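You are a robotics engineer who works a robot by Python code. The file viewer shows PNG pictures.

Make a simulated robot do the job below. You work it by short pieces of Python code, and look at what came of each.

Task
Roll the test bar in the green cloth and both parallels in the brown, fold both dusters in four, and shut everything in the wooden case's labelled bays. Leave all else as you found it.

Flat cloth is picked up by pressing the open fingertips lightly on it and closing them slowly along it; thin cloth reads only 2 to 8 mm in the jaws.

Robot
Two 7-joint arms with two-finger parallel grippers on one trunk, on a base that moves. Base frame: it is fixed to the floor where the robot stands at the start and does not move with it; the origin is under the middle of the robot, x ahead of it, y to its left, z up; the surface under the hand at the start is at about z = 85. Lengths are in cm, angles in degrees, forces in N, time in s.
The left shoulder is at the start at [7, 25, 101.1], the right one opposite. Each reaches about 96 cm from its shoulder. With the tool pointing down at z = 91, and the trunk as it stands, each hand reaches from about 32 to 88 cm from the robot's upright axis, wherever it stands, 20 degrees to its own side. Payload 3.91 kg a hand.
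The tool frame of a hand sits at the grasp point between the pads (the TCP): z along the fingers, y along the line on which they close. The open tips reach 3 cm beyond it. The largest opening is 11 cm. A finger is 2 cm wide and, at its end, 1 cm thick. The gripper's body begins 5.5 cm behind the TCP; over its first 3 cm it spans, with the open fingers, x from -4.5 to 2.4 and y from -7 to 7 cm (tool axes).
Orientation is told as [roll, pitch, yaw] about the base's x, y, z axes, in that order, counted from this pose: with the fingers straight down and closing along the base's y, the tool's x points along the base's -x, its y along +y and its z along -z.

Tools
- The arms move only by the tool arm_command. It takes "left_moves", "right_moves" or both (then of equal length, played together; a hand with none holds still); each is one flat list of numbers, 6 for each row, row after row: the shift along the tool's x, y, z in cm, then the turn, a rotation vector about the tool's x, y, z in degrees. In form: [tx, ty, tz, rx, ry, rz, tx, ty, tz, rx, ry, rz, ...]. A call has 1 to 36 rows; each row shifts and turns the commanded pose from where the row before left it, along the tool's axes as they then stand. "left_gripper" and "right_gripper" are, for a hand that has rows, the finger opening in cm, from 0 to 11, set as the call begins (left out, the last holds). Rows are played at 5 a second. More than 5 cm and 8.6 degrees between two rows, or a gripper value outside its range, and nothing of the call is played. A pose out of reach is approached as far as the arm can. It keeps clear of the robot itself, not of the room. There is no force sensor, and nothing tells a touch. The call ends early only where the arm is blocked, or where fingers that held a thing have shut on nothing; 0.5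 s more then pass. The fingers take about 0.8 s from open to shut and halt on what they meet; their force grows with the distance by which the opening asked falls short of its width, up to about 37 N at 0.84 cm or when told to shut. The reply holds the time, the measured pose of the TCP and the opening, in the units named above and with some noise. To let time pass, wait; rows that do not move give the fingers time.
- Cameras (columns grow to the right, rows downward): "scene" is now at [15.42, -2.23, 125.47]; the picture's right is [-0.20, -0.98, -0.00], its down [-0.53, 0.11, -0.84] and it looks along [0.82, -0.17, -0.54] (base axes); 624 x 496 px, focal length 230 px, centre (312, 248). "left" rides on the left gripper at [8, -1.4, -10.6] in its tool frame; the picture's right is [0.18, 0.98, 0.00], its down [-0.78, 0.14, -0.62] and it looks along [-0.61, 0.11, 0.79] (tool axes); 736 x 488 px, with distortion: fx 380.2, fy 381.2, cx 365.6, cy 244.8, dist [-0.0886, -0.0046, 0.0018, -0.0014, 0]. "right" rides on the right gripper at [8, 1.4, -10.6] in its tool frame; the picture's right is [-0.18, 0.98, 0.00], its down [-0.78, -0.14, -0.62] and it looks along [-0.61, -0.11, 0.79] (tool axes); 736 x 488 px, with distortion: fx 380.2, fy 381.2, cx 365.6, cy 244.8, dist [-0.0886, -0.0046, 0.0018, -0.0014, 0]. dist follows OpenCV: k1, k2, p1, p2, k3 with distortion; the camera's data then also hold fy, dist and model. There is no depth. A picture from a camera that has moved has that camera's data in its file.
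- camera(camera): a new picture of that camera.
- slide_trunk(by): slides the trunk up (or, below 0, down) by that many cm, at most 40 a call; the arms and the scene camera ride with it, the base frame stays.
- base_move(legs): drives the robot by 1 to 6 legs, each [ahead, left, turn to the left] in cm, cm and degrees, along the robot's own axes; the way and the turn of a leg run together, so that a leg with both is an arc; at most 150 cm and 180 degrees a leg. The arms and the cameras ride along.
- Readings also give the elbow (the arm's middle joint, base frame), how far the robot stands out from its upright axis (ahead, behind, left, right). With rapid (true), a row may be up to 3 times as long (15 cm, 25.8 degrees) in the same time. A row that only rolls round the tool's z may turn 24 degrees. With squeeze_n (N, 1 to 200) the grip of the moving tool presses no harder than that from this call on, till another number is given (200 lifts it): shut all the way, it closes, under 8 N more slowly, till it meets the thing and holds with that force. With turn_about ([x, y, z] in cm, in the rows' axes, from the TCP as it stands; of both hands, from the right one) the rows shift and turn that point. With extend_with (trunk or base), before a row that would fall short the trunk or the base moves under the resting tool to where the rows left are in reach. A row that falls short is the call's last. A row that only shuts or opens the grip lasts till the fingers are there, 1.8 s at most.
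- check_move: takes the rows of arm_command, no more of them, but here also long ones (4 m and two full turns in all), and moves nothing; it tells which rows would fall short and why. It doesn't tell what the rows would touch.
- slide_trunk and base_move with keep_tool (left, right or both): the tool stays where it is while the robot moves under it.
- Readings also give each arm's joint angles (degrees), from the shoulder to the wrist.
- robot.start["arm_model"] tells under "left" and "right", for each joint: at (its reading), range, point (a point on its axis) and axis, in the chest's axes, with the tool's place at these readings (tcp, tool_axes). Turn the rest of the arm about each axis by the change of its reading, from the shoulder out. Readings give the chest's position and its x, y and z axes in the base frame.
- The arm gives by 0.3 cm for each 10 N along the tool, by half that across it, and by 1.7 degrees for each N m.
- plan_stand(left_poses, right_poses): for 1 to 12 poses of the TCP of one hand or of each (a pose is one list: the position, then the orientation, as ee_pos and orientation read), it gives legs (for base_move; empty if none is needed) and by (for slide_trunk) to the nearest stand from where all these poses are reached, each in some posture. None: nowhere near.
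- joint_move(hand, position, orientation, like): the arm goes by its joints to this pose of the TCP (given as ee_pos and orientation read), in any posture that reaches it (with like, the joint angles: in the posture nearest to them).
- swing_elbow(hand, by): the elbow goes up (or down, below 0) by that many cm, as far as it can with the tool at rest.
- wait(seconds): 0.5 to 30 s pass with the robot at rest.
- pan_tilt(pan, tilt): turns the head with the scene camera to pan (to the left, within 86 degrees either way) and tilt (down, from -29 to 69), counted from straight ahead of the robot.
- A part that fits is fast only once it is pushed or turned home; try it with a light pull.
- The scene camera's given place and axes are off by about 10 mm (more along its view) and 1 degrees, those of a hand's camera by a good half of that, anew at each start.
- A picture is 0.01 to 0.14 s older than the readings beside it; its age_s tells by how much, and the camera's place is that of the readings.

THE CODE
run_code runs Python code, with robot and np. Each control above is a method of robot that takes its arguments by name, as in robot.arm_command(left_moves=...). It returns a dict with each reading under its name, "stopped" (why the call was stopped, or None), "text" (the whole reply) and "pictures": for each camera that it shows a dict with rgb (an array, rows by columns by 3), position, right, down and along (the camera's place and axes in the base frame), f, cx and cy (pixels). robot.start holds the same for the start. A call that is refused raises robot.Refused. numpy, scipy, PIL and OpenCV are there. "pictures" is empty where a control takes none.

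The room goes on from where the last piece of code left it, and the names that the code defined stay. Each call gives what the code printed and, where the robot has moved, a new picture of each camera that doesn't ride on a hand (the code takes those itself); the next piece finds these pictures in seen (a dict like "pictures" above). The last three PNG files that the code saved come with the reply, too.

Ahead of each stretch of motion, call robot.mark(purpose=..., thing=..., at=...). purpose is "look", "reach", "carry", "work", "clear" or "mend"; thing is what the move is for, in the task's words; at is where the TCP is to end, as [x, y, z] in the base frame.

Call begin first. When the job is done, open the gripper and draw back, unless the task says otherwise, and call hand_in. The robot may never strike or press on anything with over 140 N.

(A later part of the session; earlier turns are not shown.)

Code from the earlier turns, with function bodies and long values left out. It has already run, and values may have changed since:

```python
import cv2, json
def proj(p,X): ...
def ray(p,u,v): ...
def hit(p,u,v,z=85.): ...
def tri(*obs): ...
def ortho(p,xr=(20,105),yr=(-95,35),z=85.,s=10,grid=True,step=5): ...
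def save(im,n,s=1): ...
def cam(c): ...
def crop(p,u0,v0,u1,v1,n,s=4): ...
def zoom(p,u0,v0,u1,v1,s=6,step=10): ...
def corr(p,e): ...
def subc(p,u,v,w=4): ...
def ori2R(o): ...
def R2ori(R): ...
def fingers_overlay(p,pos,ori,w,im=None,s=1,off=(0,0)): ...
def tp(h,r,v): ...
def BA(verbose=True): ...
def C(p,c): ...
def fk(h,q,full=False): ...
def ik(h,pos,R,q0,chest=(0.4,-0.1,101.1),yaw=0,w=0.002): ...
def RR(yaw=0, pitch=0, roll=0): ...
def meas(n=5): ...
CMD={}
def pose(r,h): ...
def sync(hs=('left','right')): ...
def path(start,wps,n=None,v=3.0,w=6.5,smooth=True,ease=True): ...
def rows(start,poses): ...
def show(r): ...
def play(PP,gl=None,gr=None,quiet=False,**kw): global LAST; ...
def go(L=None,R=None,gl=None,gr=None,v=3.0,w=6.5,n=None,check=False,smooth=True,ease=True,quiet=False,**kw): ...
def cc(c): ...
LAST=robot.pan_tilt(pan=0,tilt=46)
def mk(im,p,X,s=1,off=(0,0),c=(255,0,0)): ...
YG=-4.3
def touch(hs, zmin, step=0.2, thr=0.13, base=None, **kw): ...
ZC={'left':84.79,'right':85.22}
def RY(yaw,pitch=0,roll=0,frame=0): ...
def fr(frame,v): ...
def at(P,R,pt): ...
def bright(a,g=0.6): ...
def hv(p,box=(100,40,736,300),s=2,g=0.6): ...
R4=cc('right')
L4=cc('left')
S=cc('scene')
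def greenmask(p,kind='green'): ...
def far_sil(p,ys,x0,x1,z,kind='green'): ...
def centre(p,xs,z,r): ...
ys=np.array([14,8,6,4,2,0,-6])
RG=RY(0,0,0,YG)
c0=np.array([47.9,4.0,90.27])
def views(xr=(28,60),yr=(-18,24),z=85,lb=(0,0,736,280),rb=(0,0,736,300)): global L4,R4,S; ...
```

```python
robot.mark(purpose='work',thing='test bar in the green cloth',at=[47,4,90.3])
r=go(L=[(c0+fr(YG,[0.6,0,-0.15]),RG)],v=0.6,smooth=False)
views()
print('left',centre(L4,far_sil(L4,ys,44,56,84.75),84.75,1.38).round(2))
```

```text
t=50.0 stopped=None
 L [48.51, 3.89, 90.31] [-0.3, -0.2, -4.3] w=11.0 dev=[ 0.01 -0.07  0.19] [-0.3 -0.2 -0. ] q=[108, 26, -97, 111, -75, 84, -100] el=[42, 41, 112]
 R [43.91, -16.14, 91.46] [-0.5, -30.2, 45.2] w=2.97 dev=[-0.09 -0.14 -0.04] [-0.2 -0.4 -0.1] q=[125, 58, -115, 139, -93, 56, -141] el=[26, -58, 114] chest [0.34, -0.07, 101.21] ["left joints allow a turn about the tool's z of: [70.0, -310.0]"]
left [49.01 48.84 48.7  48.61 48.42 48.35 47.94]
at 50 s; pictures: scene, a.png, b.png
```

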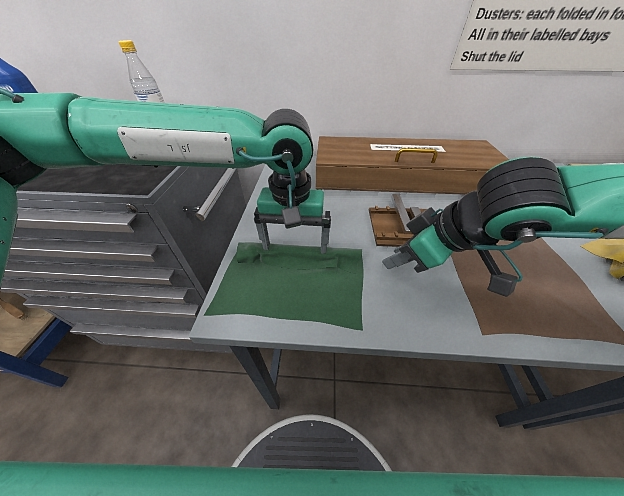

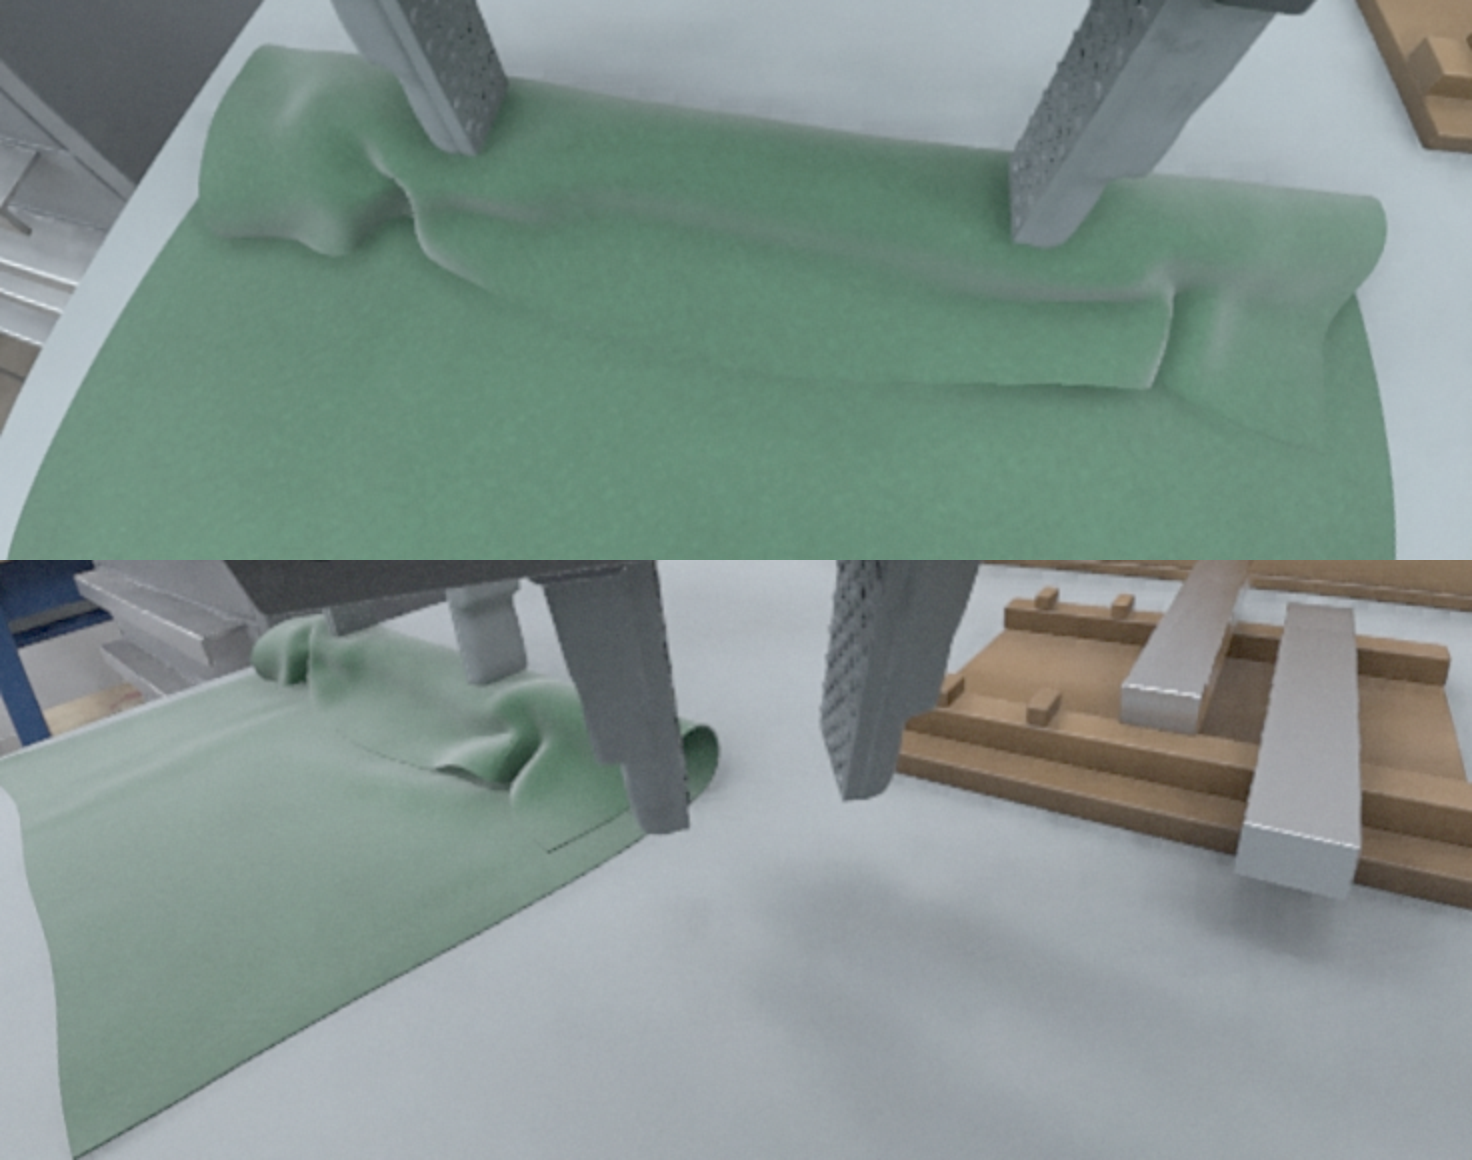

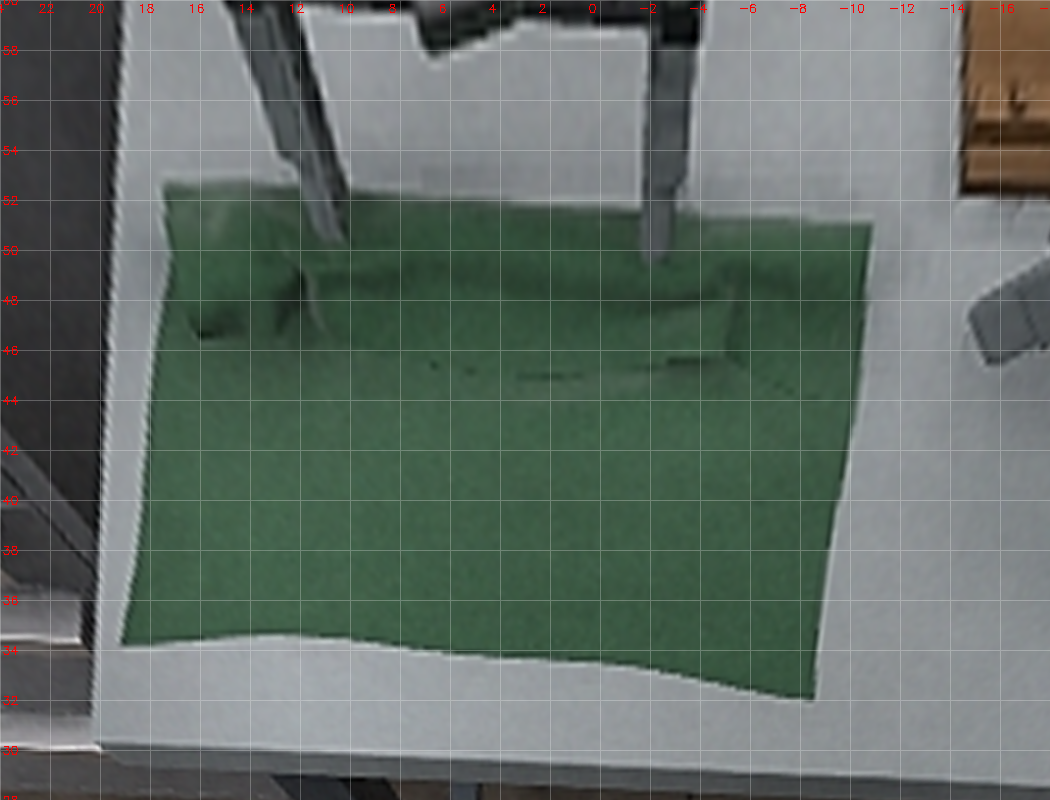

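```python
def rollpose(c,r,alpha,theta,m,press,frame,rg=None):
    # c: roll centre at alpha=0; alpha forward (towards me) in rad; theta: lean of the hand to the far side; m=u0-r*phi0
    rg=rg or r-0.05
    phi=np.pi-np.radians(theta); u=m+r*(phi-alpha)
    if abs(u)>1: u=np.sign(u); phi=alpha+(u-m)/r
    P_=c+fr(frame,[-rg*alpha+(r-press)*np.sin(phi),0,-(r-press)*np.cos(phi)])
    return at(P_,RY(0,theta,0,frame),[u,0,3]),np.degrees(phi),u
rr=1.38; cT=np.array([48.6,3.95,87.31-rr]); mT=-0.1-rr*np.pi
print(rollpose(cT,rr,0,0,mT,0.19,YG)[0][0],CMD['left'][0])
n=10; al=-np.linspace(0,1,n+1)[1:]*2.0/1.33; th=np.linspace(0,33,n+1)[1:]
TP=[rollpose(cT,rr,a,t,mT,0.19,YG) for a,t in zip(al,th)]
print([(round(p,0),round(u,2)) for _,p,u in TP])
cP=np.array([50.6-0.26,0.5,ZC['right']+1.28])
Rw=[((43,-9,93),RY(0,-30,0,15)),at(cP+fr(YG,[-3.5,0,2.0]),RY(0,-30,0,YG),[-1,0,3])]
PP={'left':[t[0] for t in TP]+[TP[-1][0]]*6,'right':[CMD['right']]*5+path(CMD['right'],Rw,11)}
ext={'left':PP['left']+[PP['left'][-1]],'right':PP['right']+[at(cP+fr(YG,[-1.4,0,0.6]),RY(0,-30,0,YG),[-1,0,3])]}
print(robot.check_move(**{h+'_moves':rows(CMD[h],ext[h]) for h in ext})['text'])
```

```text
[48.50028149  3.95749787 90.12      ] [48.49831108  3.95501276 90.12      ]
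[(np.float64(177.0), np.float64(0.03)), (np.float64(173.0), np.float64(0.16)), (np.float64(170.0), np.float64(0.28)), (np.float64(167.0), np.float64(0.41)), (np.float64(164.0), np.float64(0.54)), (np.float64(160.0), np.float64(0.67)), (np.float64(157.0), np.float64(0.8)), (np.float64(154.0), np.float64(0.92)), (np.float64(148.0), np.float64(1.0)), (np.float64(140.0), np.float64(1.0))]
every row is in reach
at 50 s; pictures: scene
```

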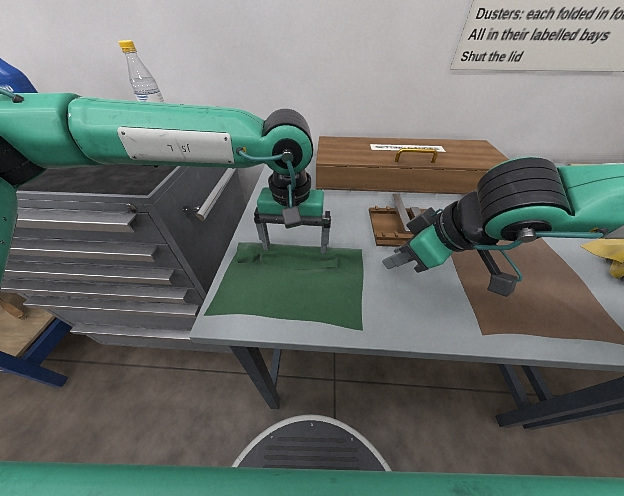

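```python
robot.mark(purpose='work',thing='test bar in the green cloth',at=PP['left'][-1][0].round(1).tolist())
r=play(PP,gr=11)
views(lb=(0,0,736,300),rb=(0,20,736,320))
print('scene',centre(S,far_sil(S,ys,44,56,84.95),84.95,1.38).round(2))
```

```text
t=54.3 stopped=None
 L [53.84, 3.59, 88.79] [-0.1, 32.8, -4.2] w=11.0 dev=[ 0.01  0.03 -0.02] [-0.1 -0.2  0.2] q=[99, 17, -97, 82, -53, 103, -118] el=[45, 35, 107]
 R [44.39, 0.8, 90.37] [-0.1, -30.4, -4.2] w=11.0 dev=[-0.1  -0.14 -0.23] [-0.1 -0.4  0. ] q=[124, 12, -109, 126, -97, 76, -62] el=[40, -31, 123] chest [0.43, 0.04, 101.12] ["left joints allow a turn about the tool's z of: [60.0, -320.0]", "right joints allow a turn about the tool's z of: [240.0, -110.0]"]
scene [50.15 48.7  48.44 50.65 52.34 52.43 52.43]
at 54 s; pictures: scene, a.png, b.png
```

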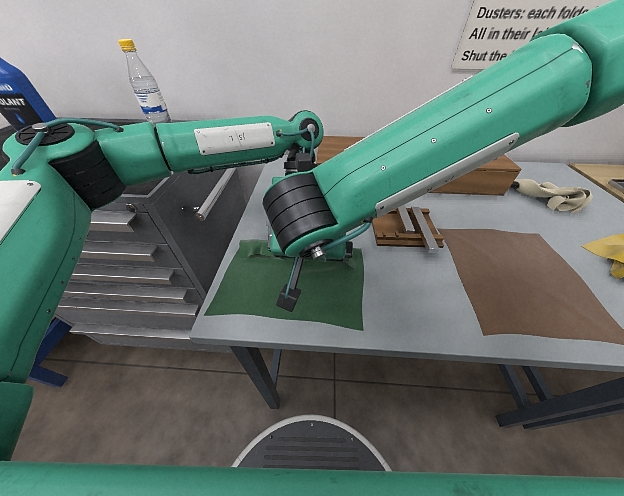

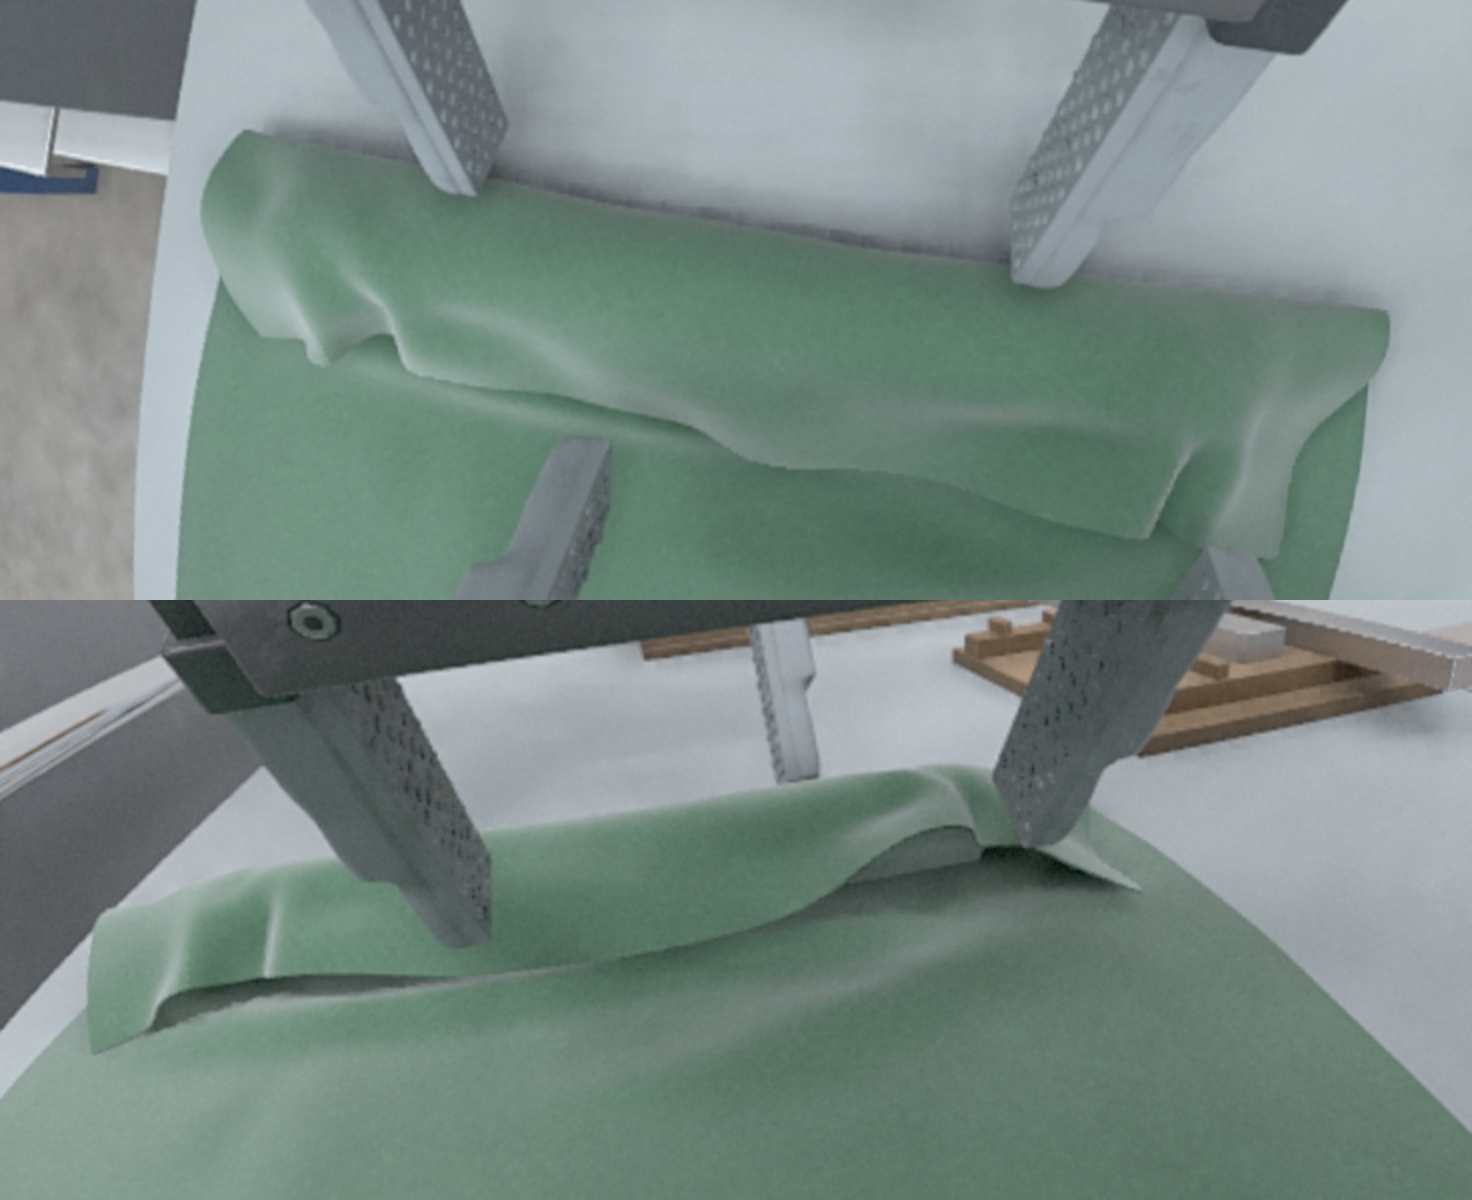

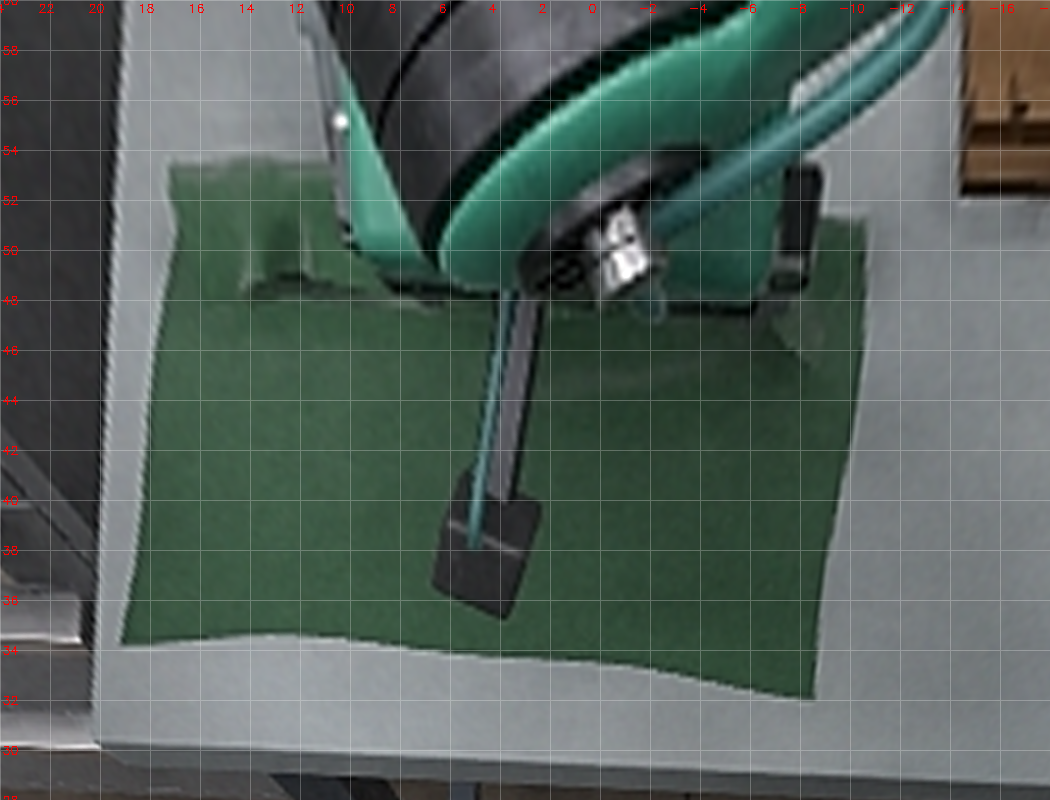

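```python
ys2=np.array([13,8,6,4,2,0,-5])
print('left',centre(L4,far_sil(L4,ys2,44,56,84.6),84.6,1.38).round(2))
print('right',centre(R4,far_sil(R4,ys2,44,62,85.15),85.15,1.38).round(2))
def hv2uv(x,y,box,s=2): return (box[2]-1-(x+0.5)/s+0.5, box[3]-1-(y+0.5)/s+0.5)
lb=(0,0,736,300); rb=(0,20,736,320)
for nm,a,b in(('pleatR',(1150,537),(980,860-600)),('pleatL',(412,372),(266,976-600)),('cornerR',(1278,556),(1141,889-600)),('pleatL2',(325,362),(152,1030-600))):
    print(nm,tri((L4,*hv2uv(*a,lb)),(R4,*hv2uv(*b,rb))))
print('edge mid',hit(L4,*hv2uv(790,466,lb),84.8),hit(L4,*hv2uv(640,410,lb),85.3))
im=L4['rgb'].copy(); im=zoom(L4,0,0,560,260,2,20); fingers_overlay(L4,LAST['right_ee_pos'],LAST['right_orientation'],11,im,2); fingers_overlay(L4,LAST['left_ee_pos'],LAST['left_orientation'],11,im,2)
im2=zoom(R4,176,60,736,320,2,20); fingers_overlay(R4,LAST['left_ee_pos'],LAST['left_orientation'],11,im2,2,(176,60)); fingers_overlay(R4,LAST['right_ee_pos'],LAST['right_orientation'],11,im2,2,(176,60))
save(bright(np.vstack([im,im2])),'a.png',1.3)
```

```text
left [50.78 50.37 50.15 50.09 49.93 49.78 49.52]
right [49.12 44.34 48.82 48.49 48.39 48.27 47.95]
pleatR (array([46.12, -4.75, 86.37]), array([0.23, 0.23]))
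pleatL (array([47.57, 11.21, 86.08]), array([0.43, 0.43]))
cornerR (array([45.19, -8.45, 85.07]), array([0.1, 0.1]))
pleatL2 (array([47.24, 13.91, 85.4 ]), array([0.47, 0.47]))
edge mid [46.27881343  2.29820551 84.8       ] [47.30133232  5.67867168 85.3       ]
at 54 s; pictures: a.png
```

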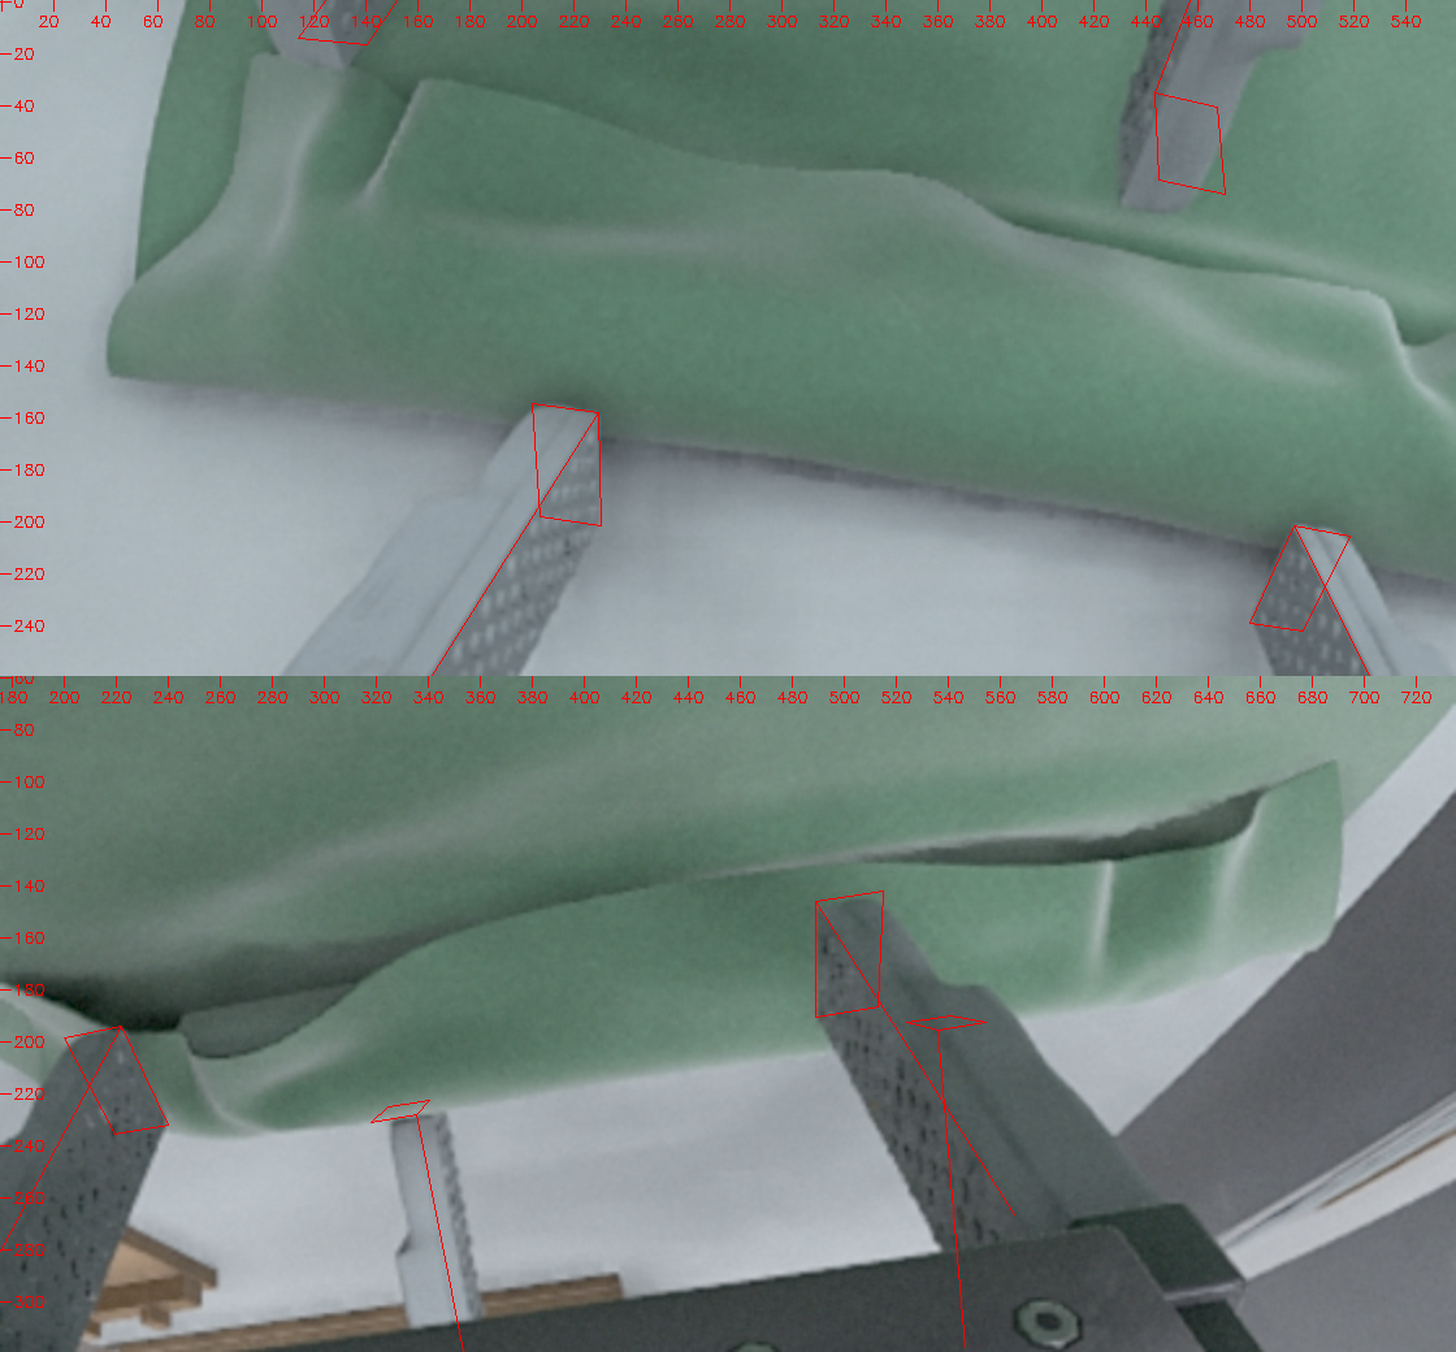

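```python
cT=np.array([50.08,3.85,85.93]); TH=27; mT=-0.2-rr*(np.pi-np.radians(TH))
p0=rollpose(cT,rr,0,TH,mT,-0.35,YG)[0]; p1=rollpose(cT,rr,0,TH,mT,0.3,YG)[0]
print(robot.check_move(left_moves=rows(CMD['left'],[p0,p1]))['text'])
r=go(L=[(CMD['left'][0]+[0.1,0,0.3],None),p0,p1],n=5,ease=False)
```

```text
every row is in reach
t=56.3 stopped=None
 L [51.79, 3.7, 89.66] [-0.1, 27.2, -4.2] w=11.0 dev=[ 0.04 -0.02  0.  ] [-0.1  0.2  0.1] q=[101, 20, -97, 89, -55, 99, -115] el=[45, 37, 108]
 R [44.39, 0.82, 90.39] [-0.1, -30.4, -4.2] w=11.0 dev=[-0.1  -0.12 -0.21] [-0.1 -0.4  0. ] q=[124, 12, -109, 126, -97, 76, -62] el=[40, -31, 123] chest [0.42, 0.04, 101.11] ["left joints allow a turn about the tool's z of: [60.0, -320.0]"]
at 56 s; pictures: scene
```

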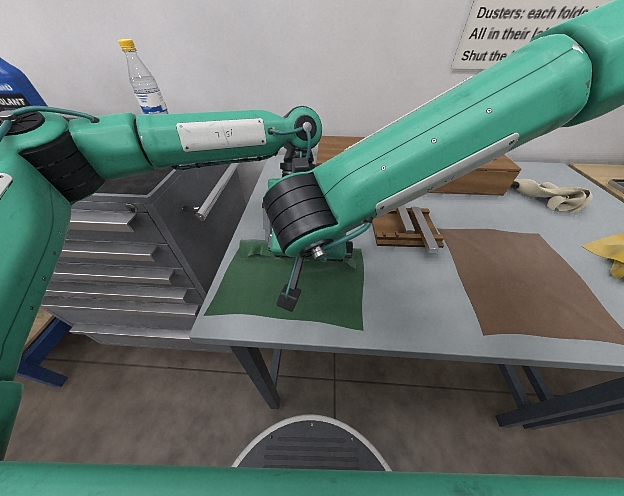

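```python
views(lb=(0,0,736,300),rb=(0,20,736,320))
print('left',centre(L4,far_sil(L4,ys2,44,56,84.6),84.6,1.38).round(2))
```

```text
left [50.11 50.38 50.14 50.07 49.94 49.81 49.19]
at 56 s; pictures: a.png, b.png
```

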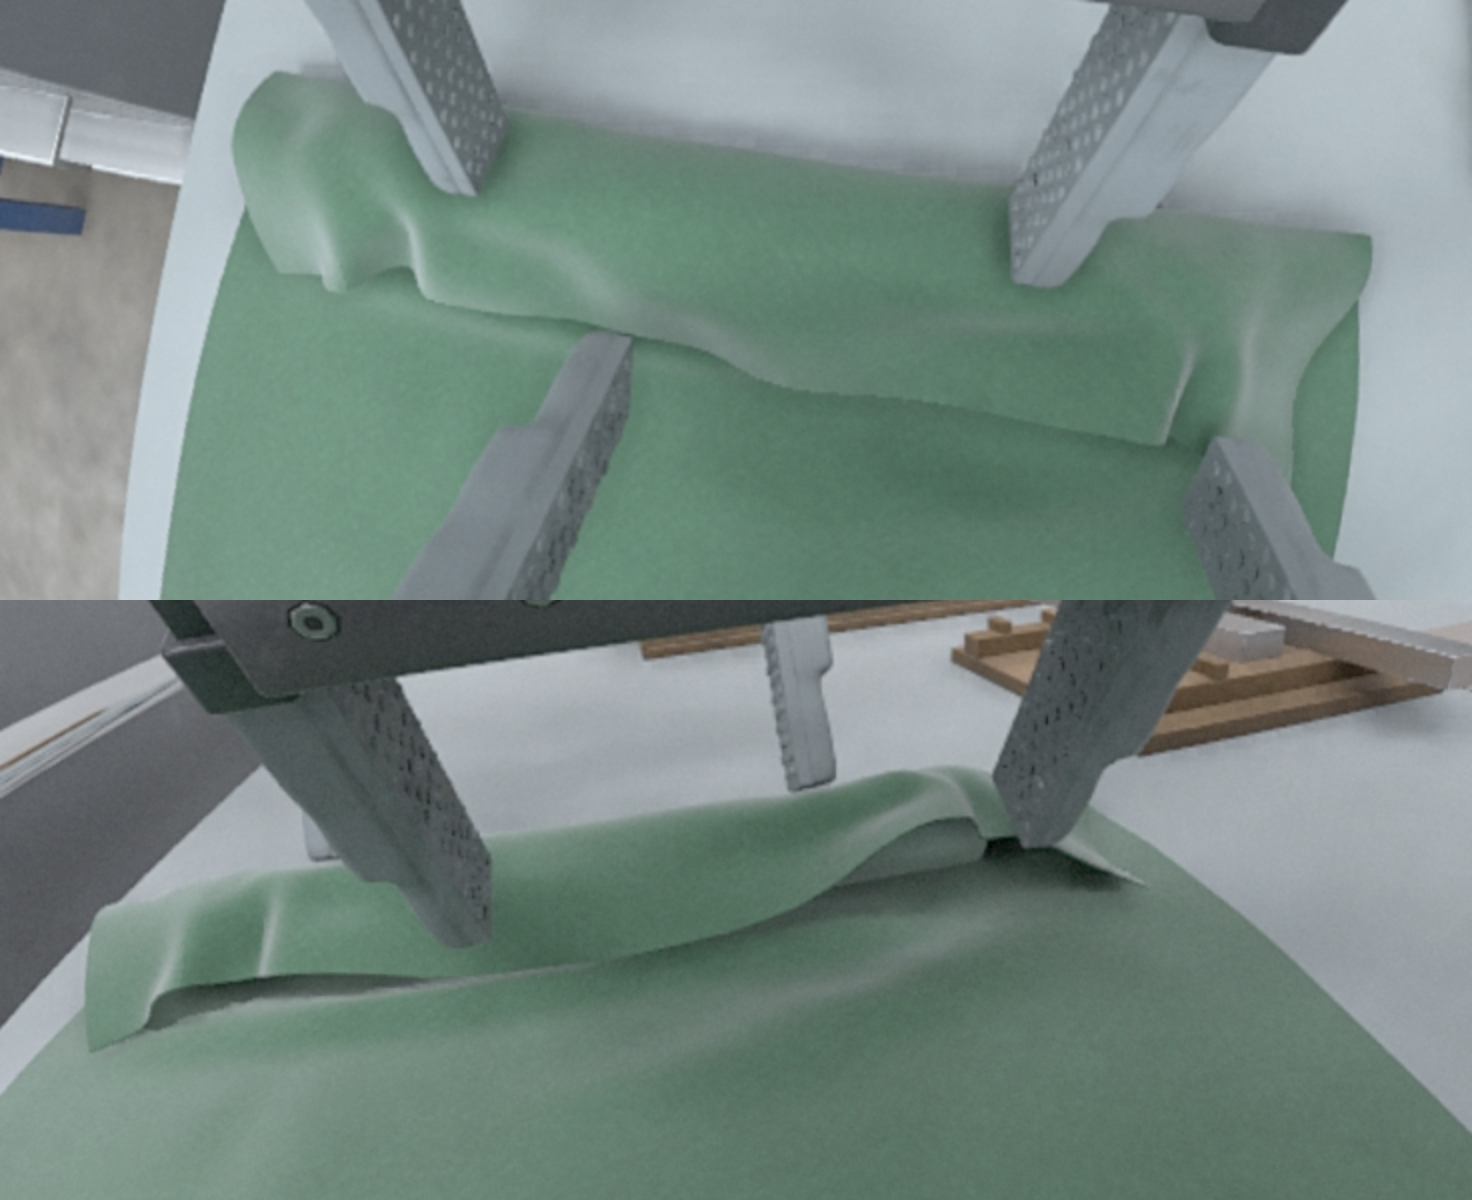

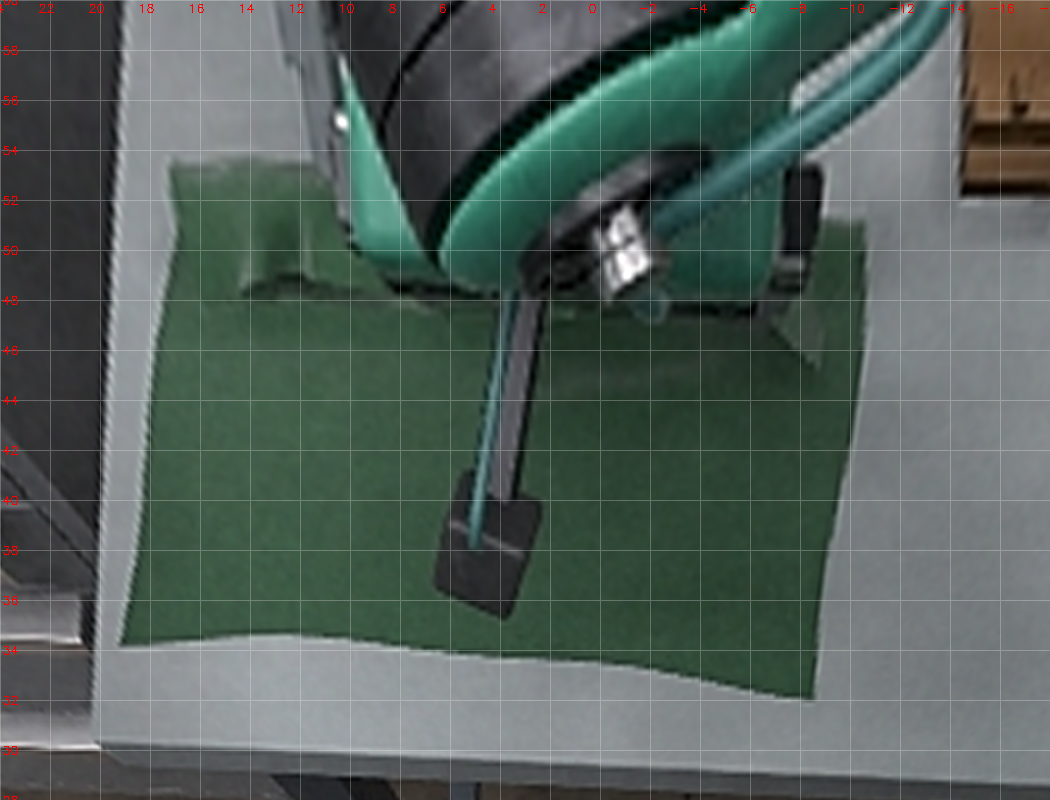

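```python
for i in range(3):
    r=go(L=[(CMD['left'][0]+fr(YG,[-0.1,0,-0.16]),None)],n=1,quiet=True)
    d=np.array(r['left_ee_pos'])-CMD['left'][0]; print(CMD['left'][0].round(2),d.round(2),r['left_orientation'])
    if d[2]>0.1: break
views(lb=(0,0,736,300),rb=(0,20,736,320))
print('left',centre(L4,far_sil(L4,ys2,44,56,84.6),84.6,1.38).round(2))
```

```text
[51.65  3.73 89.5 ] [ 0.1  -0.02  0.18] [-0.2, 27.2, -4.3]
left [49.97 50.27 50.05 50.01 49.83 49.72 49.13]
at 57 s; pictures: scene, a.png, b.png
```

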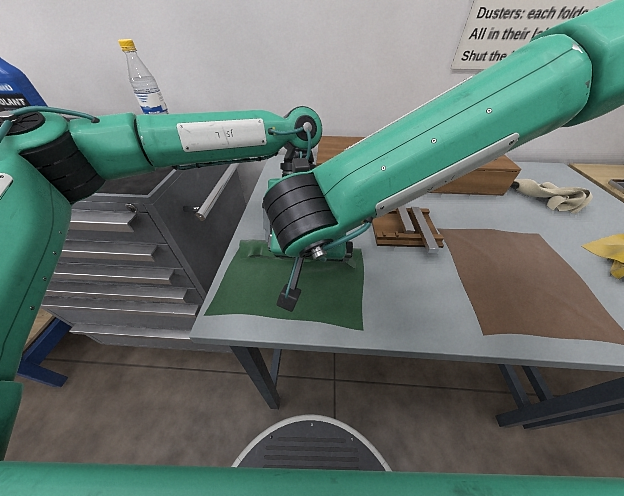

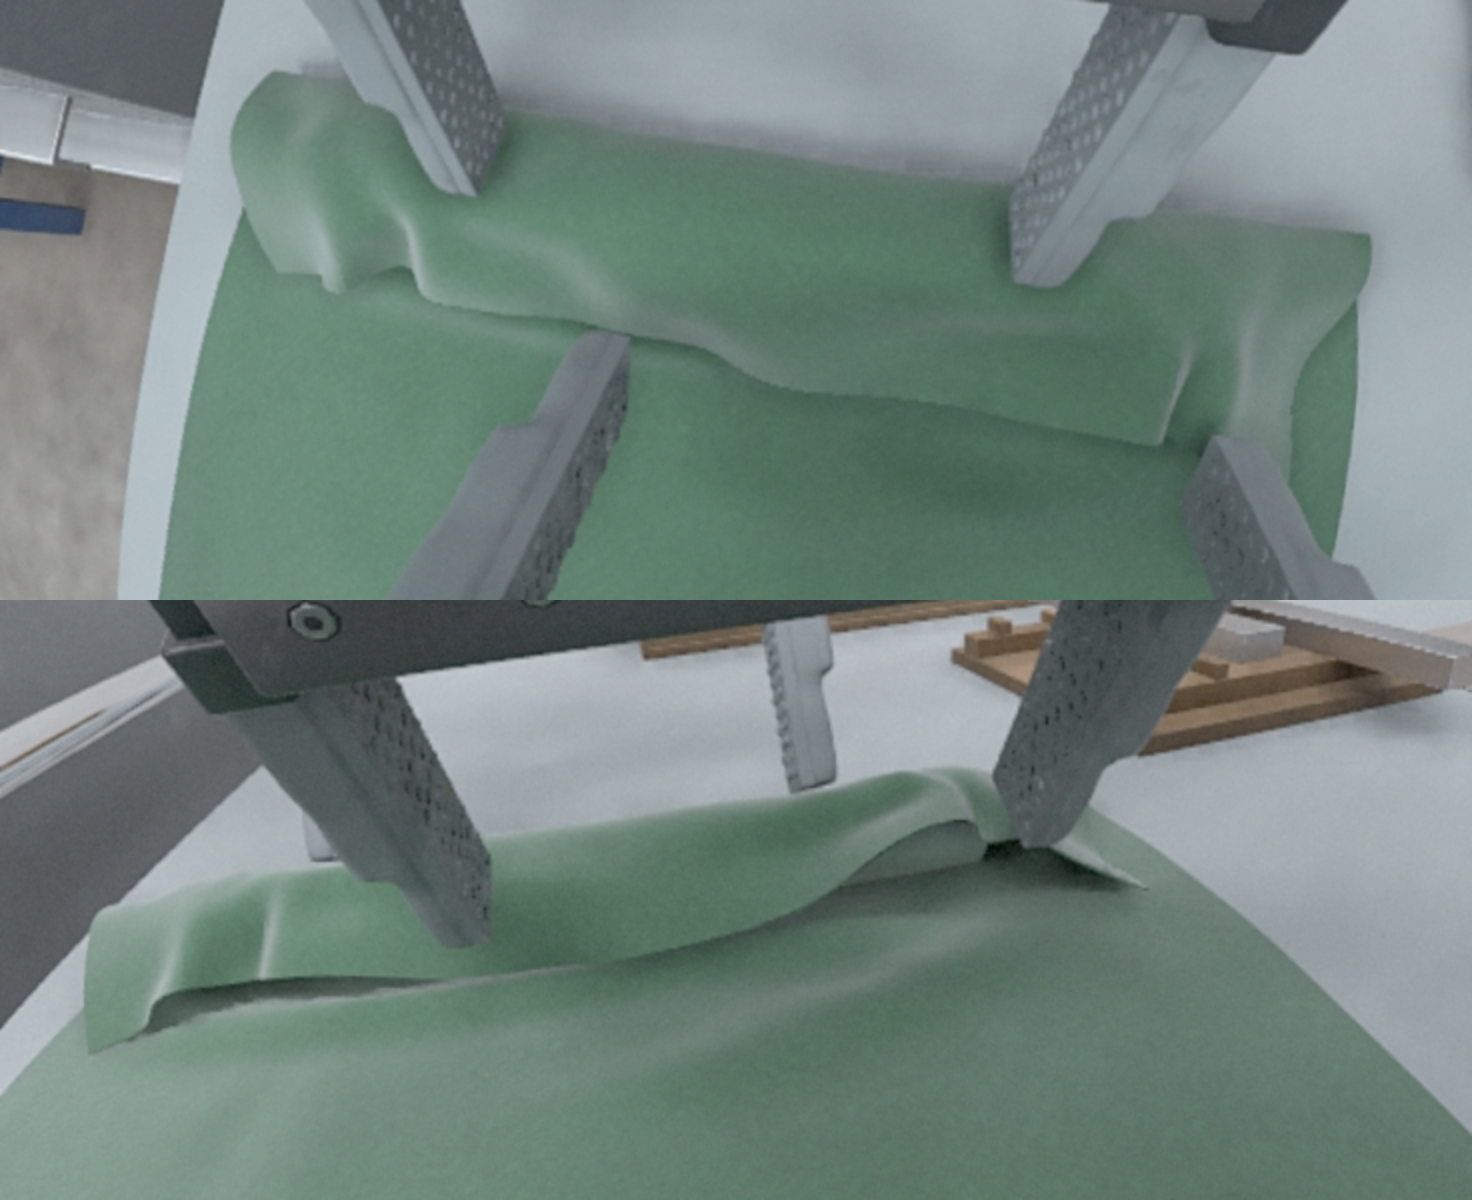

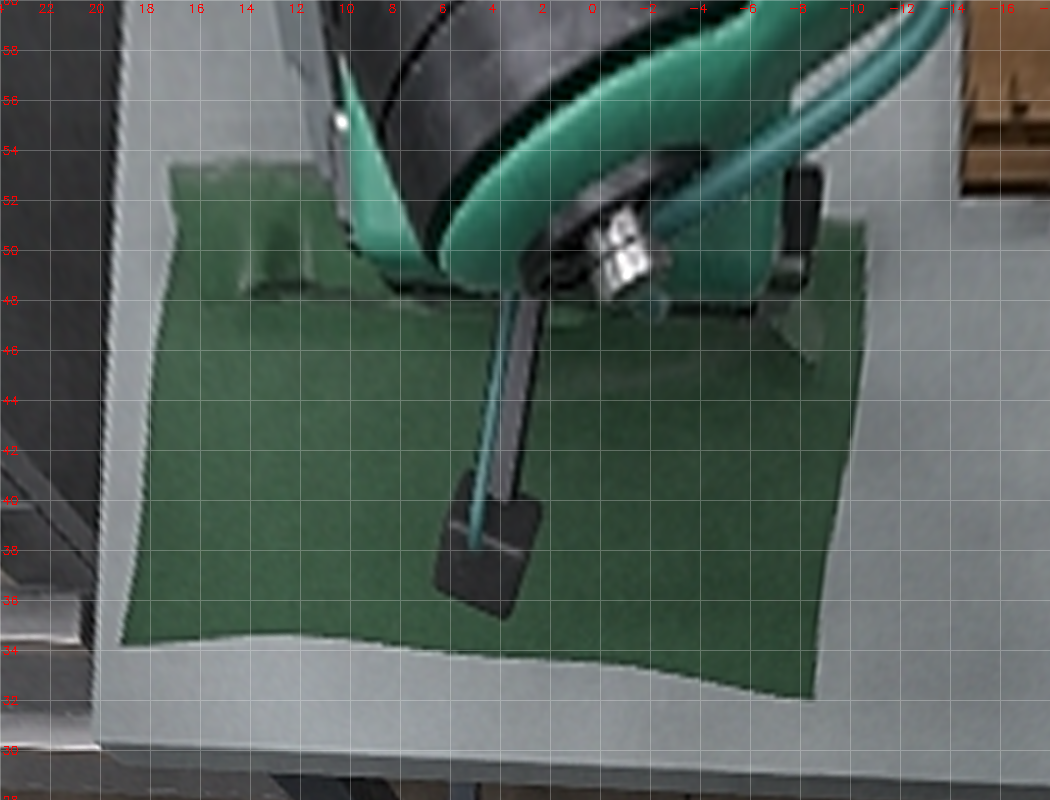

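```python
def centre_from(cmd,r,theta,u,press,frame):
    phi=np.pi-np.radians(theta); P_=cmd[0]+cmd[1]@np.array([u,0,3])
    return P_-fr(frame,[(r-press)*np.sin(phi),0,-(r-press)*np.cos(phi)]), u-r*phi
cT,mT=centre_from(CMD['left'],rr,TH,0.05,0.2,YG); print(cT)
al=-np.linspace(0,1,6)[1:]*1.15/1.33
TP=[rollpose(cT,rr,a,TH,mT,0.23,YG) for a in al]; print([(round(p,0),round(u,2)) for _,p,u in TP])
r=play({'left':[t[0] for t in TP]}); aT=al[-1]
views(lb=(0,0,736,300),rb=(0,20,736,320))
print('left',centre(L4,far_sil(L4,ys2,44,56,84.6),84.6,1.38).round(2))
```

```text
[49.71288561  3.87760347 85.79439697]
[(np.float64(153.0), np.float64(0.29)), (np.float64(153.0), np.float64(0.53)), (np.float64(153.0), np.float64(0.77)), (np.float64(153.0), np.float64(1.0)), (np.float64(143.0), np.float64(1.0))]
t=58.1 stopped=None
 L [53.73, 3.56, 88.87] [-0.2, 27.2, -4.2] w=11.0 dev=[-0.07 -0.01 -0.06] [-0.2  0.2  0.2] q=[100, 18, -97, 85, -56, 100, -117] el=[45, 36, 108]
 R [44.39, 0.82, 90.4] [-0.1, -30.4, -4.2] w=11.0 dev=[-0.1  -0.12 -0.2 ] [-0.1 -0.4  0. ] q=[124, 12, -109, 126, -97, 76, -62] el=[40, -31, 123] chest [0.43, 0.04, 101.1] ["left joints allow a turn about the tool's z of: [60.0, -320.0]"]
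left [51.16 51.01 50.79 50.61 50.43 50.45 50.17]
at 58 s; pictures: scene, a.png, b.png
```

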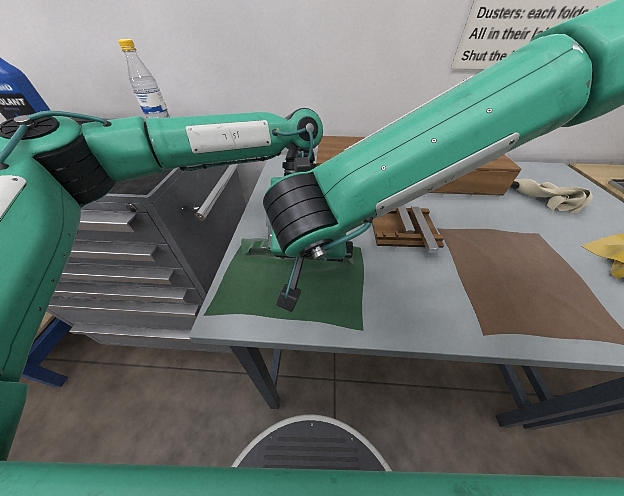

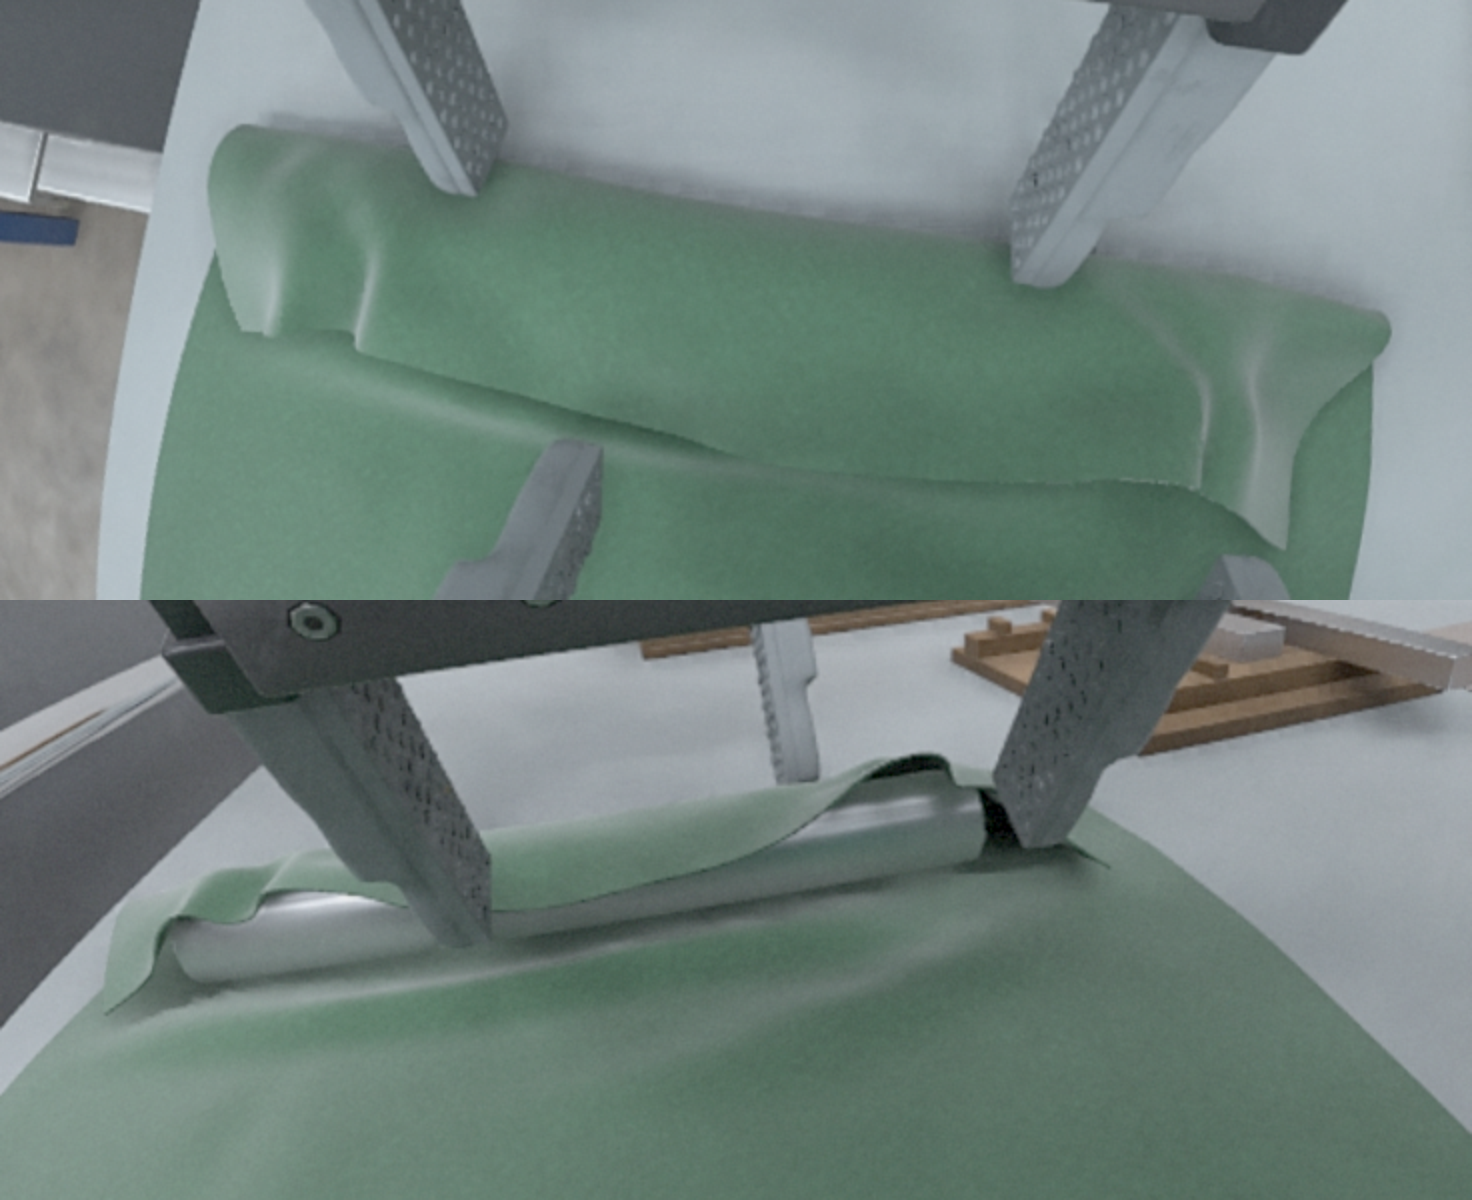

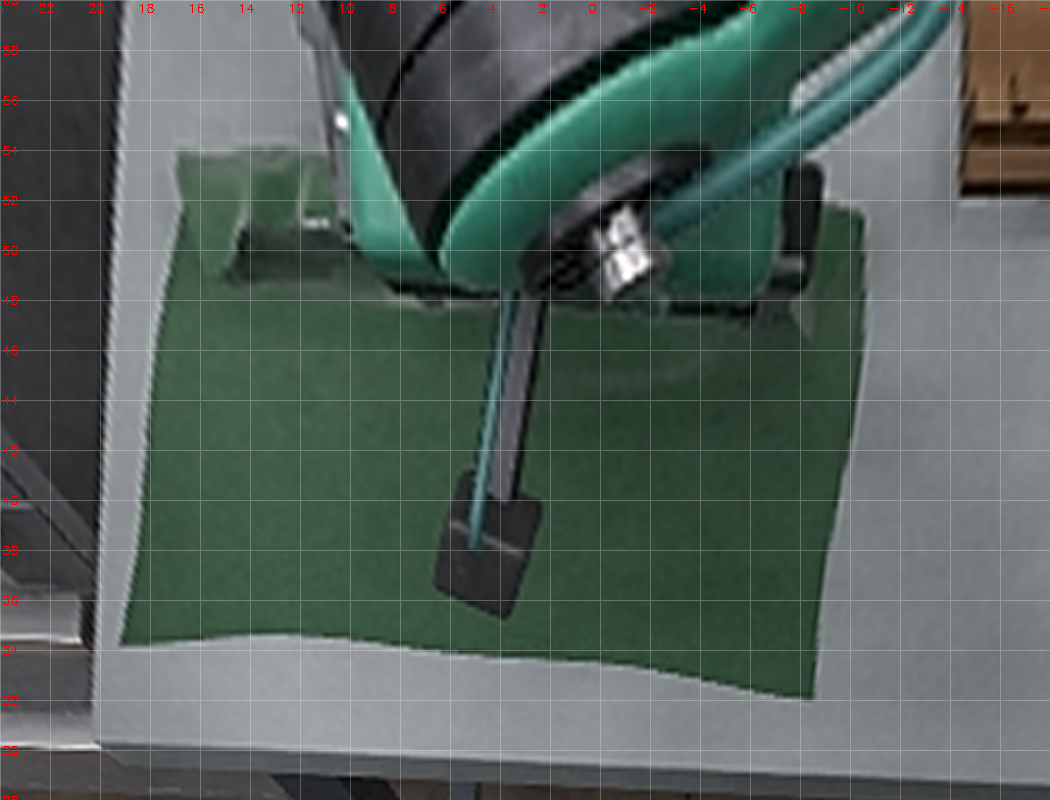

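```python
def cyl_overlay(im,p,c,frame,r,Ln,s,off):
    for e in(-Ln/2,Ln/2):
        t=np.linspace(0,2*np.pi,40); X=c+fr(frame,np.stack([r*np.sin(t),np.full_like(t,e),r*np.cos(t)],1))
        cv2.polylines(im,[((proj(p,X)-off+0.5)*s).astype(np.int32)],True,(255,0,0),1)
    return im
box=(200,100,700,260)
ims=[]
for c in ([49.9,4.45,86.3],[50.0,4.45,86.5]):
    im=bright(zoom(R4,*box,3,20)); ims.append(cyl_overlay(im,R4,np.array(c),YG,1.25,20,3,box[:2]))
save(np.vstack(ims),'a.png')
```

```text
at 58 s; pictures: a.png
```

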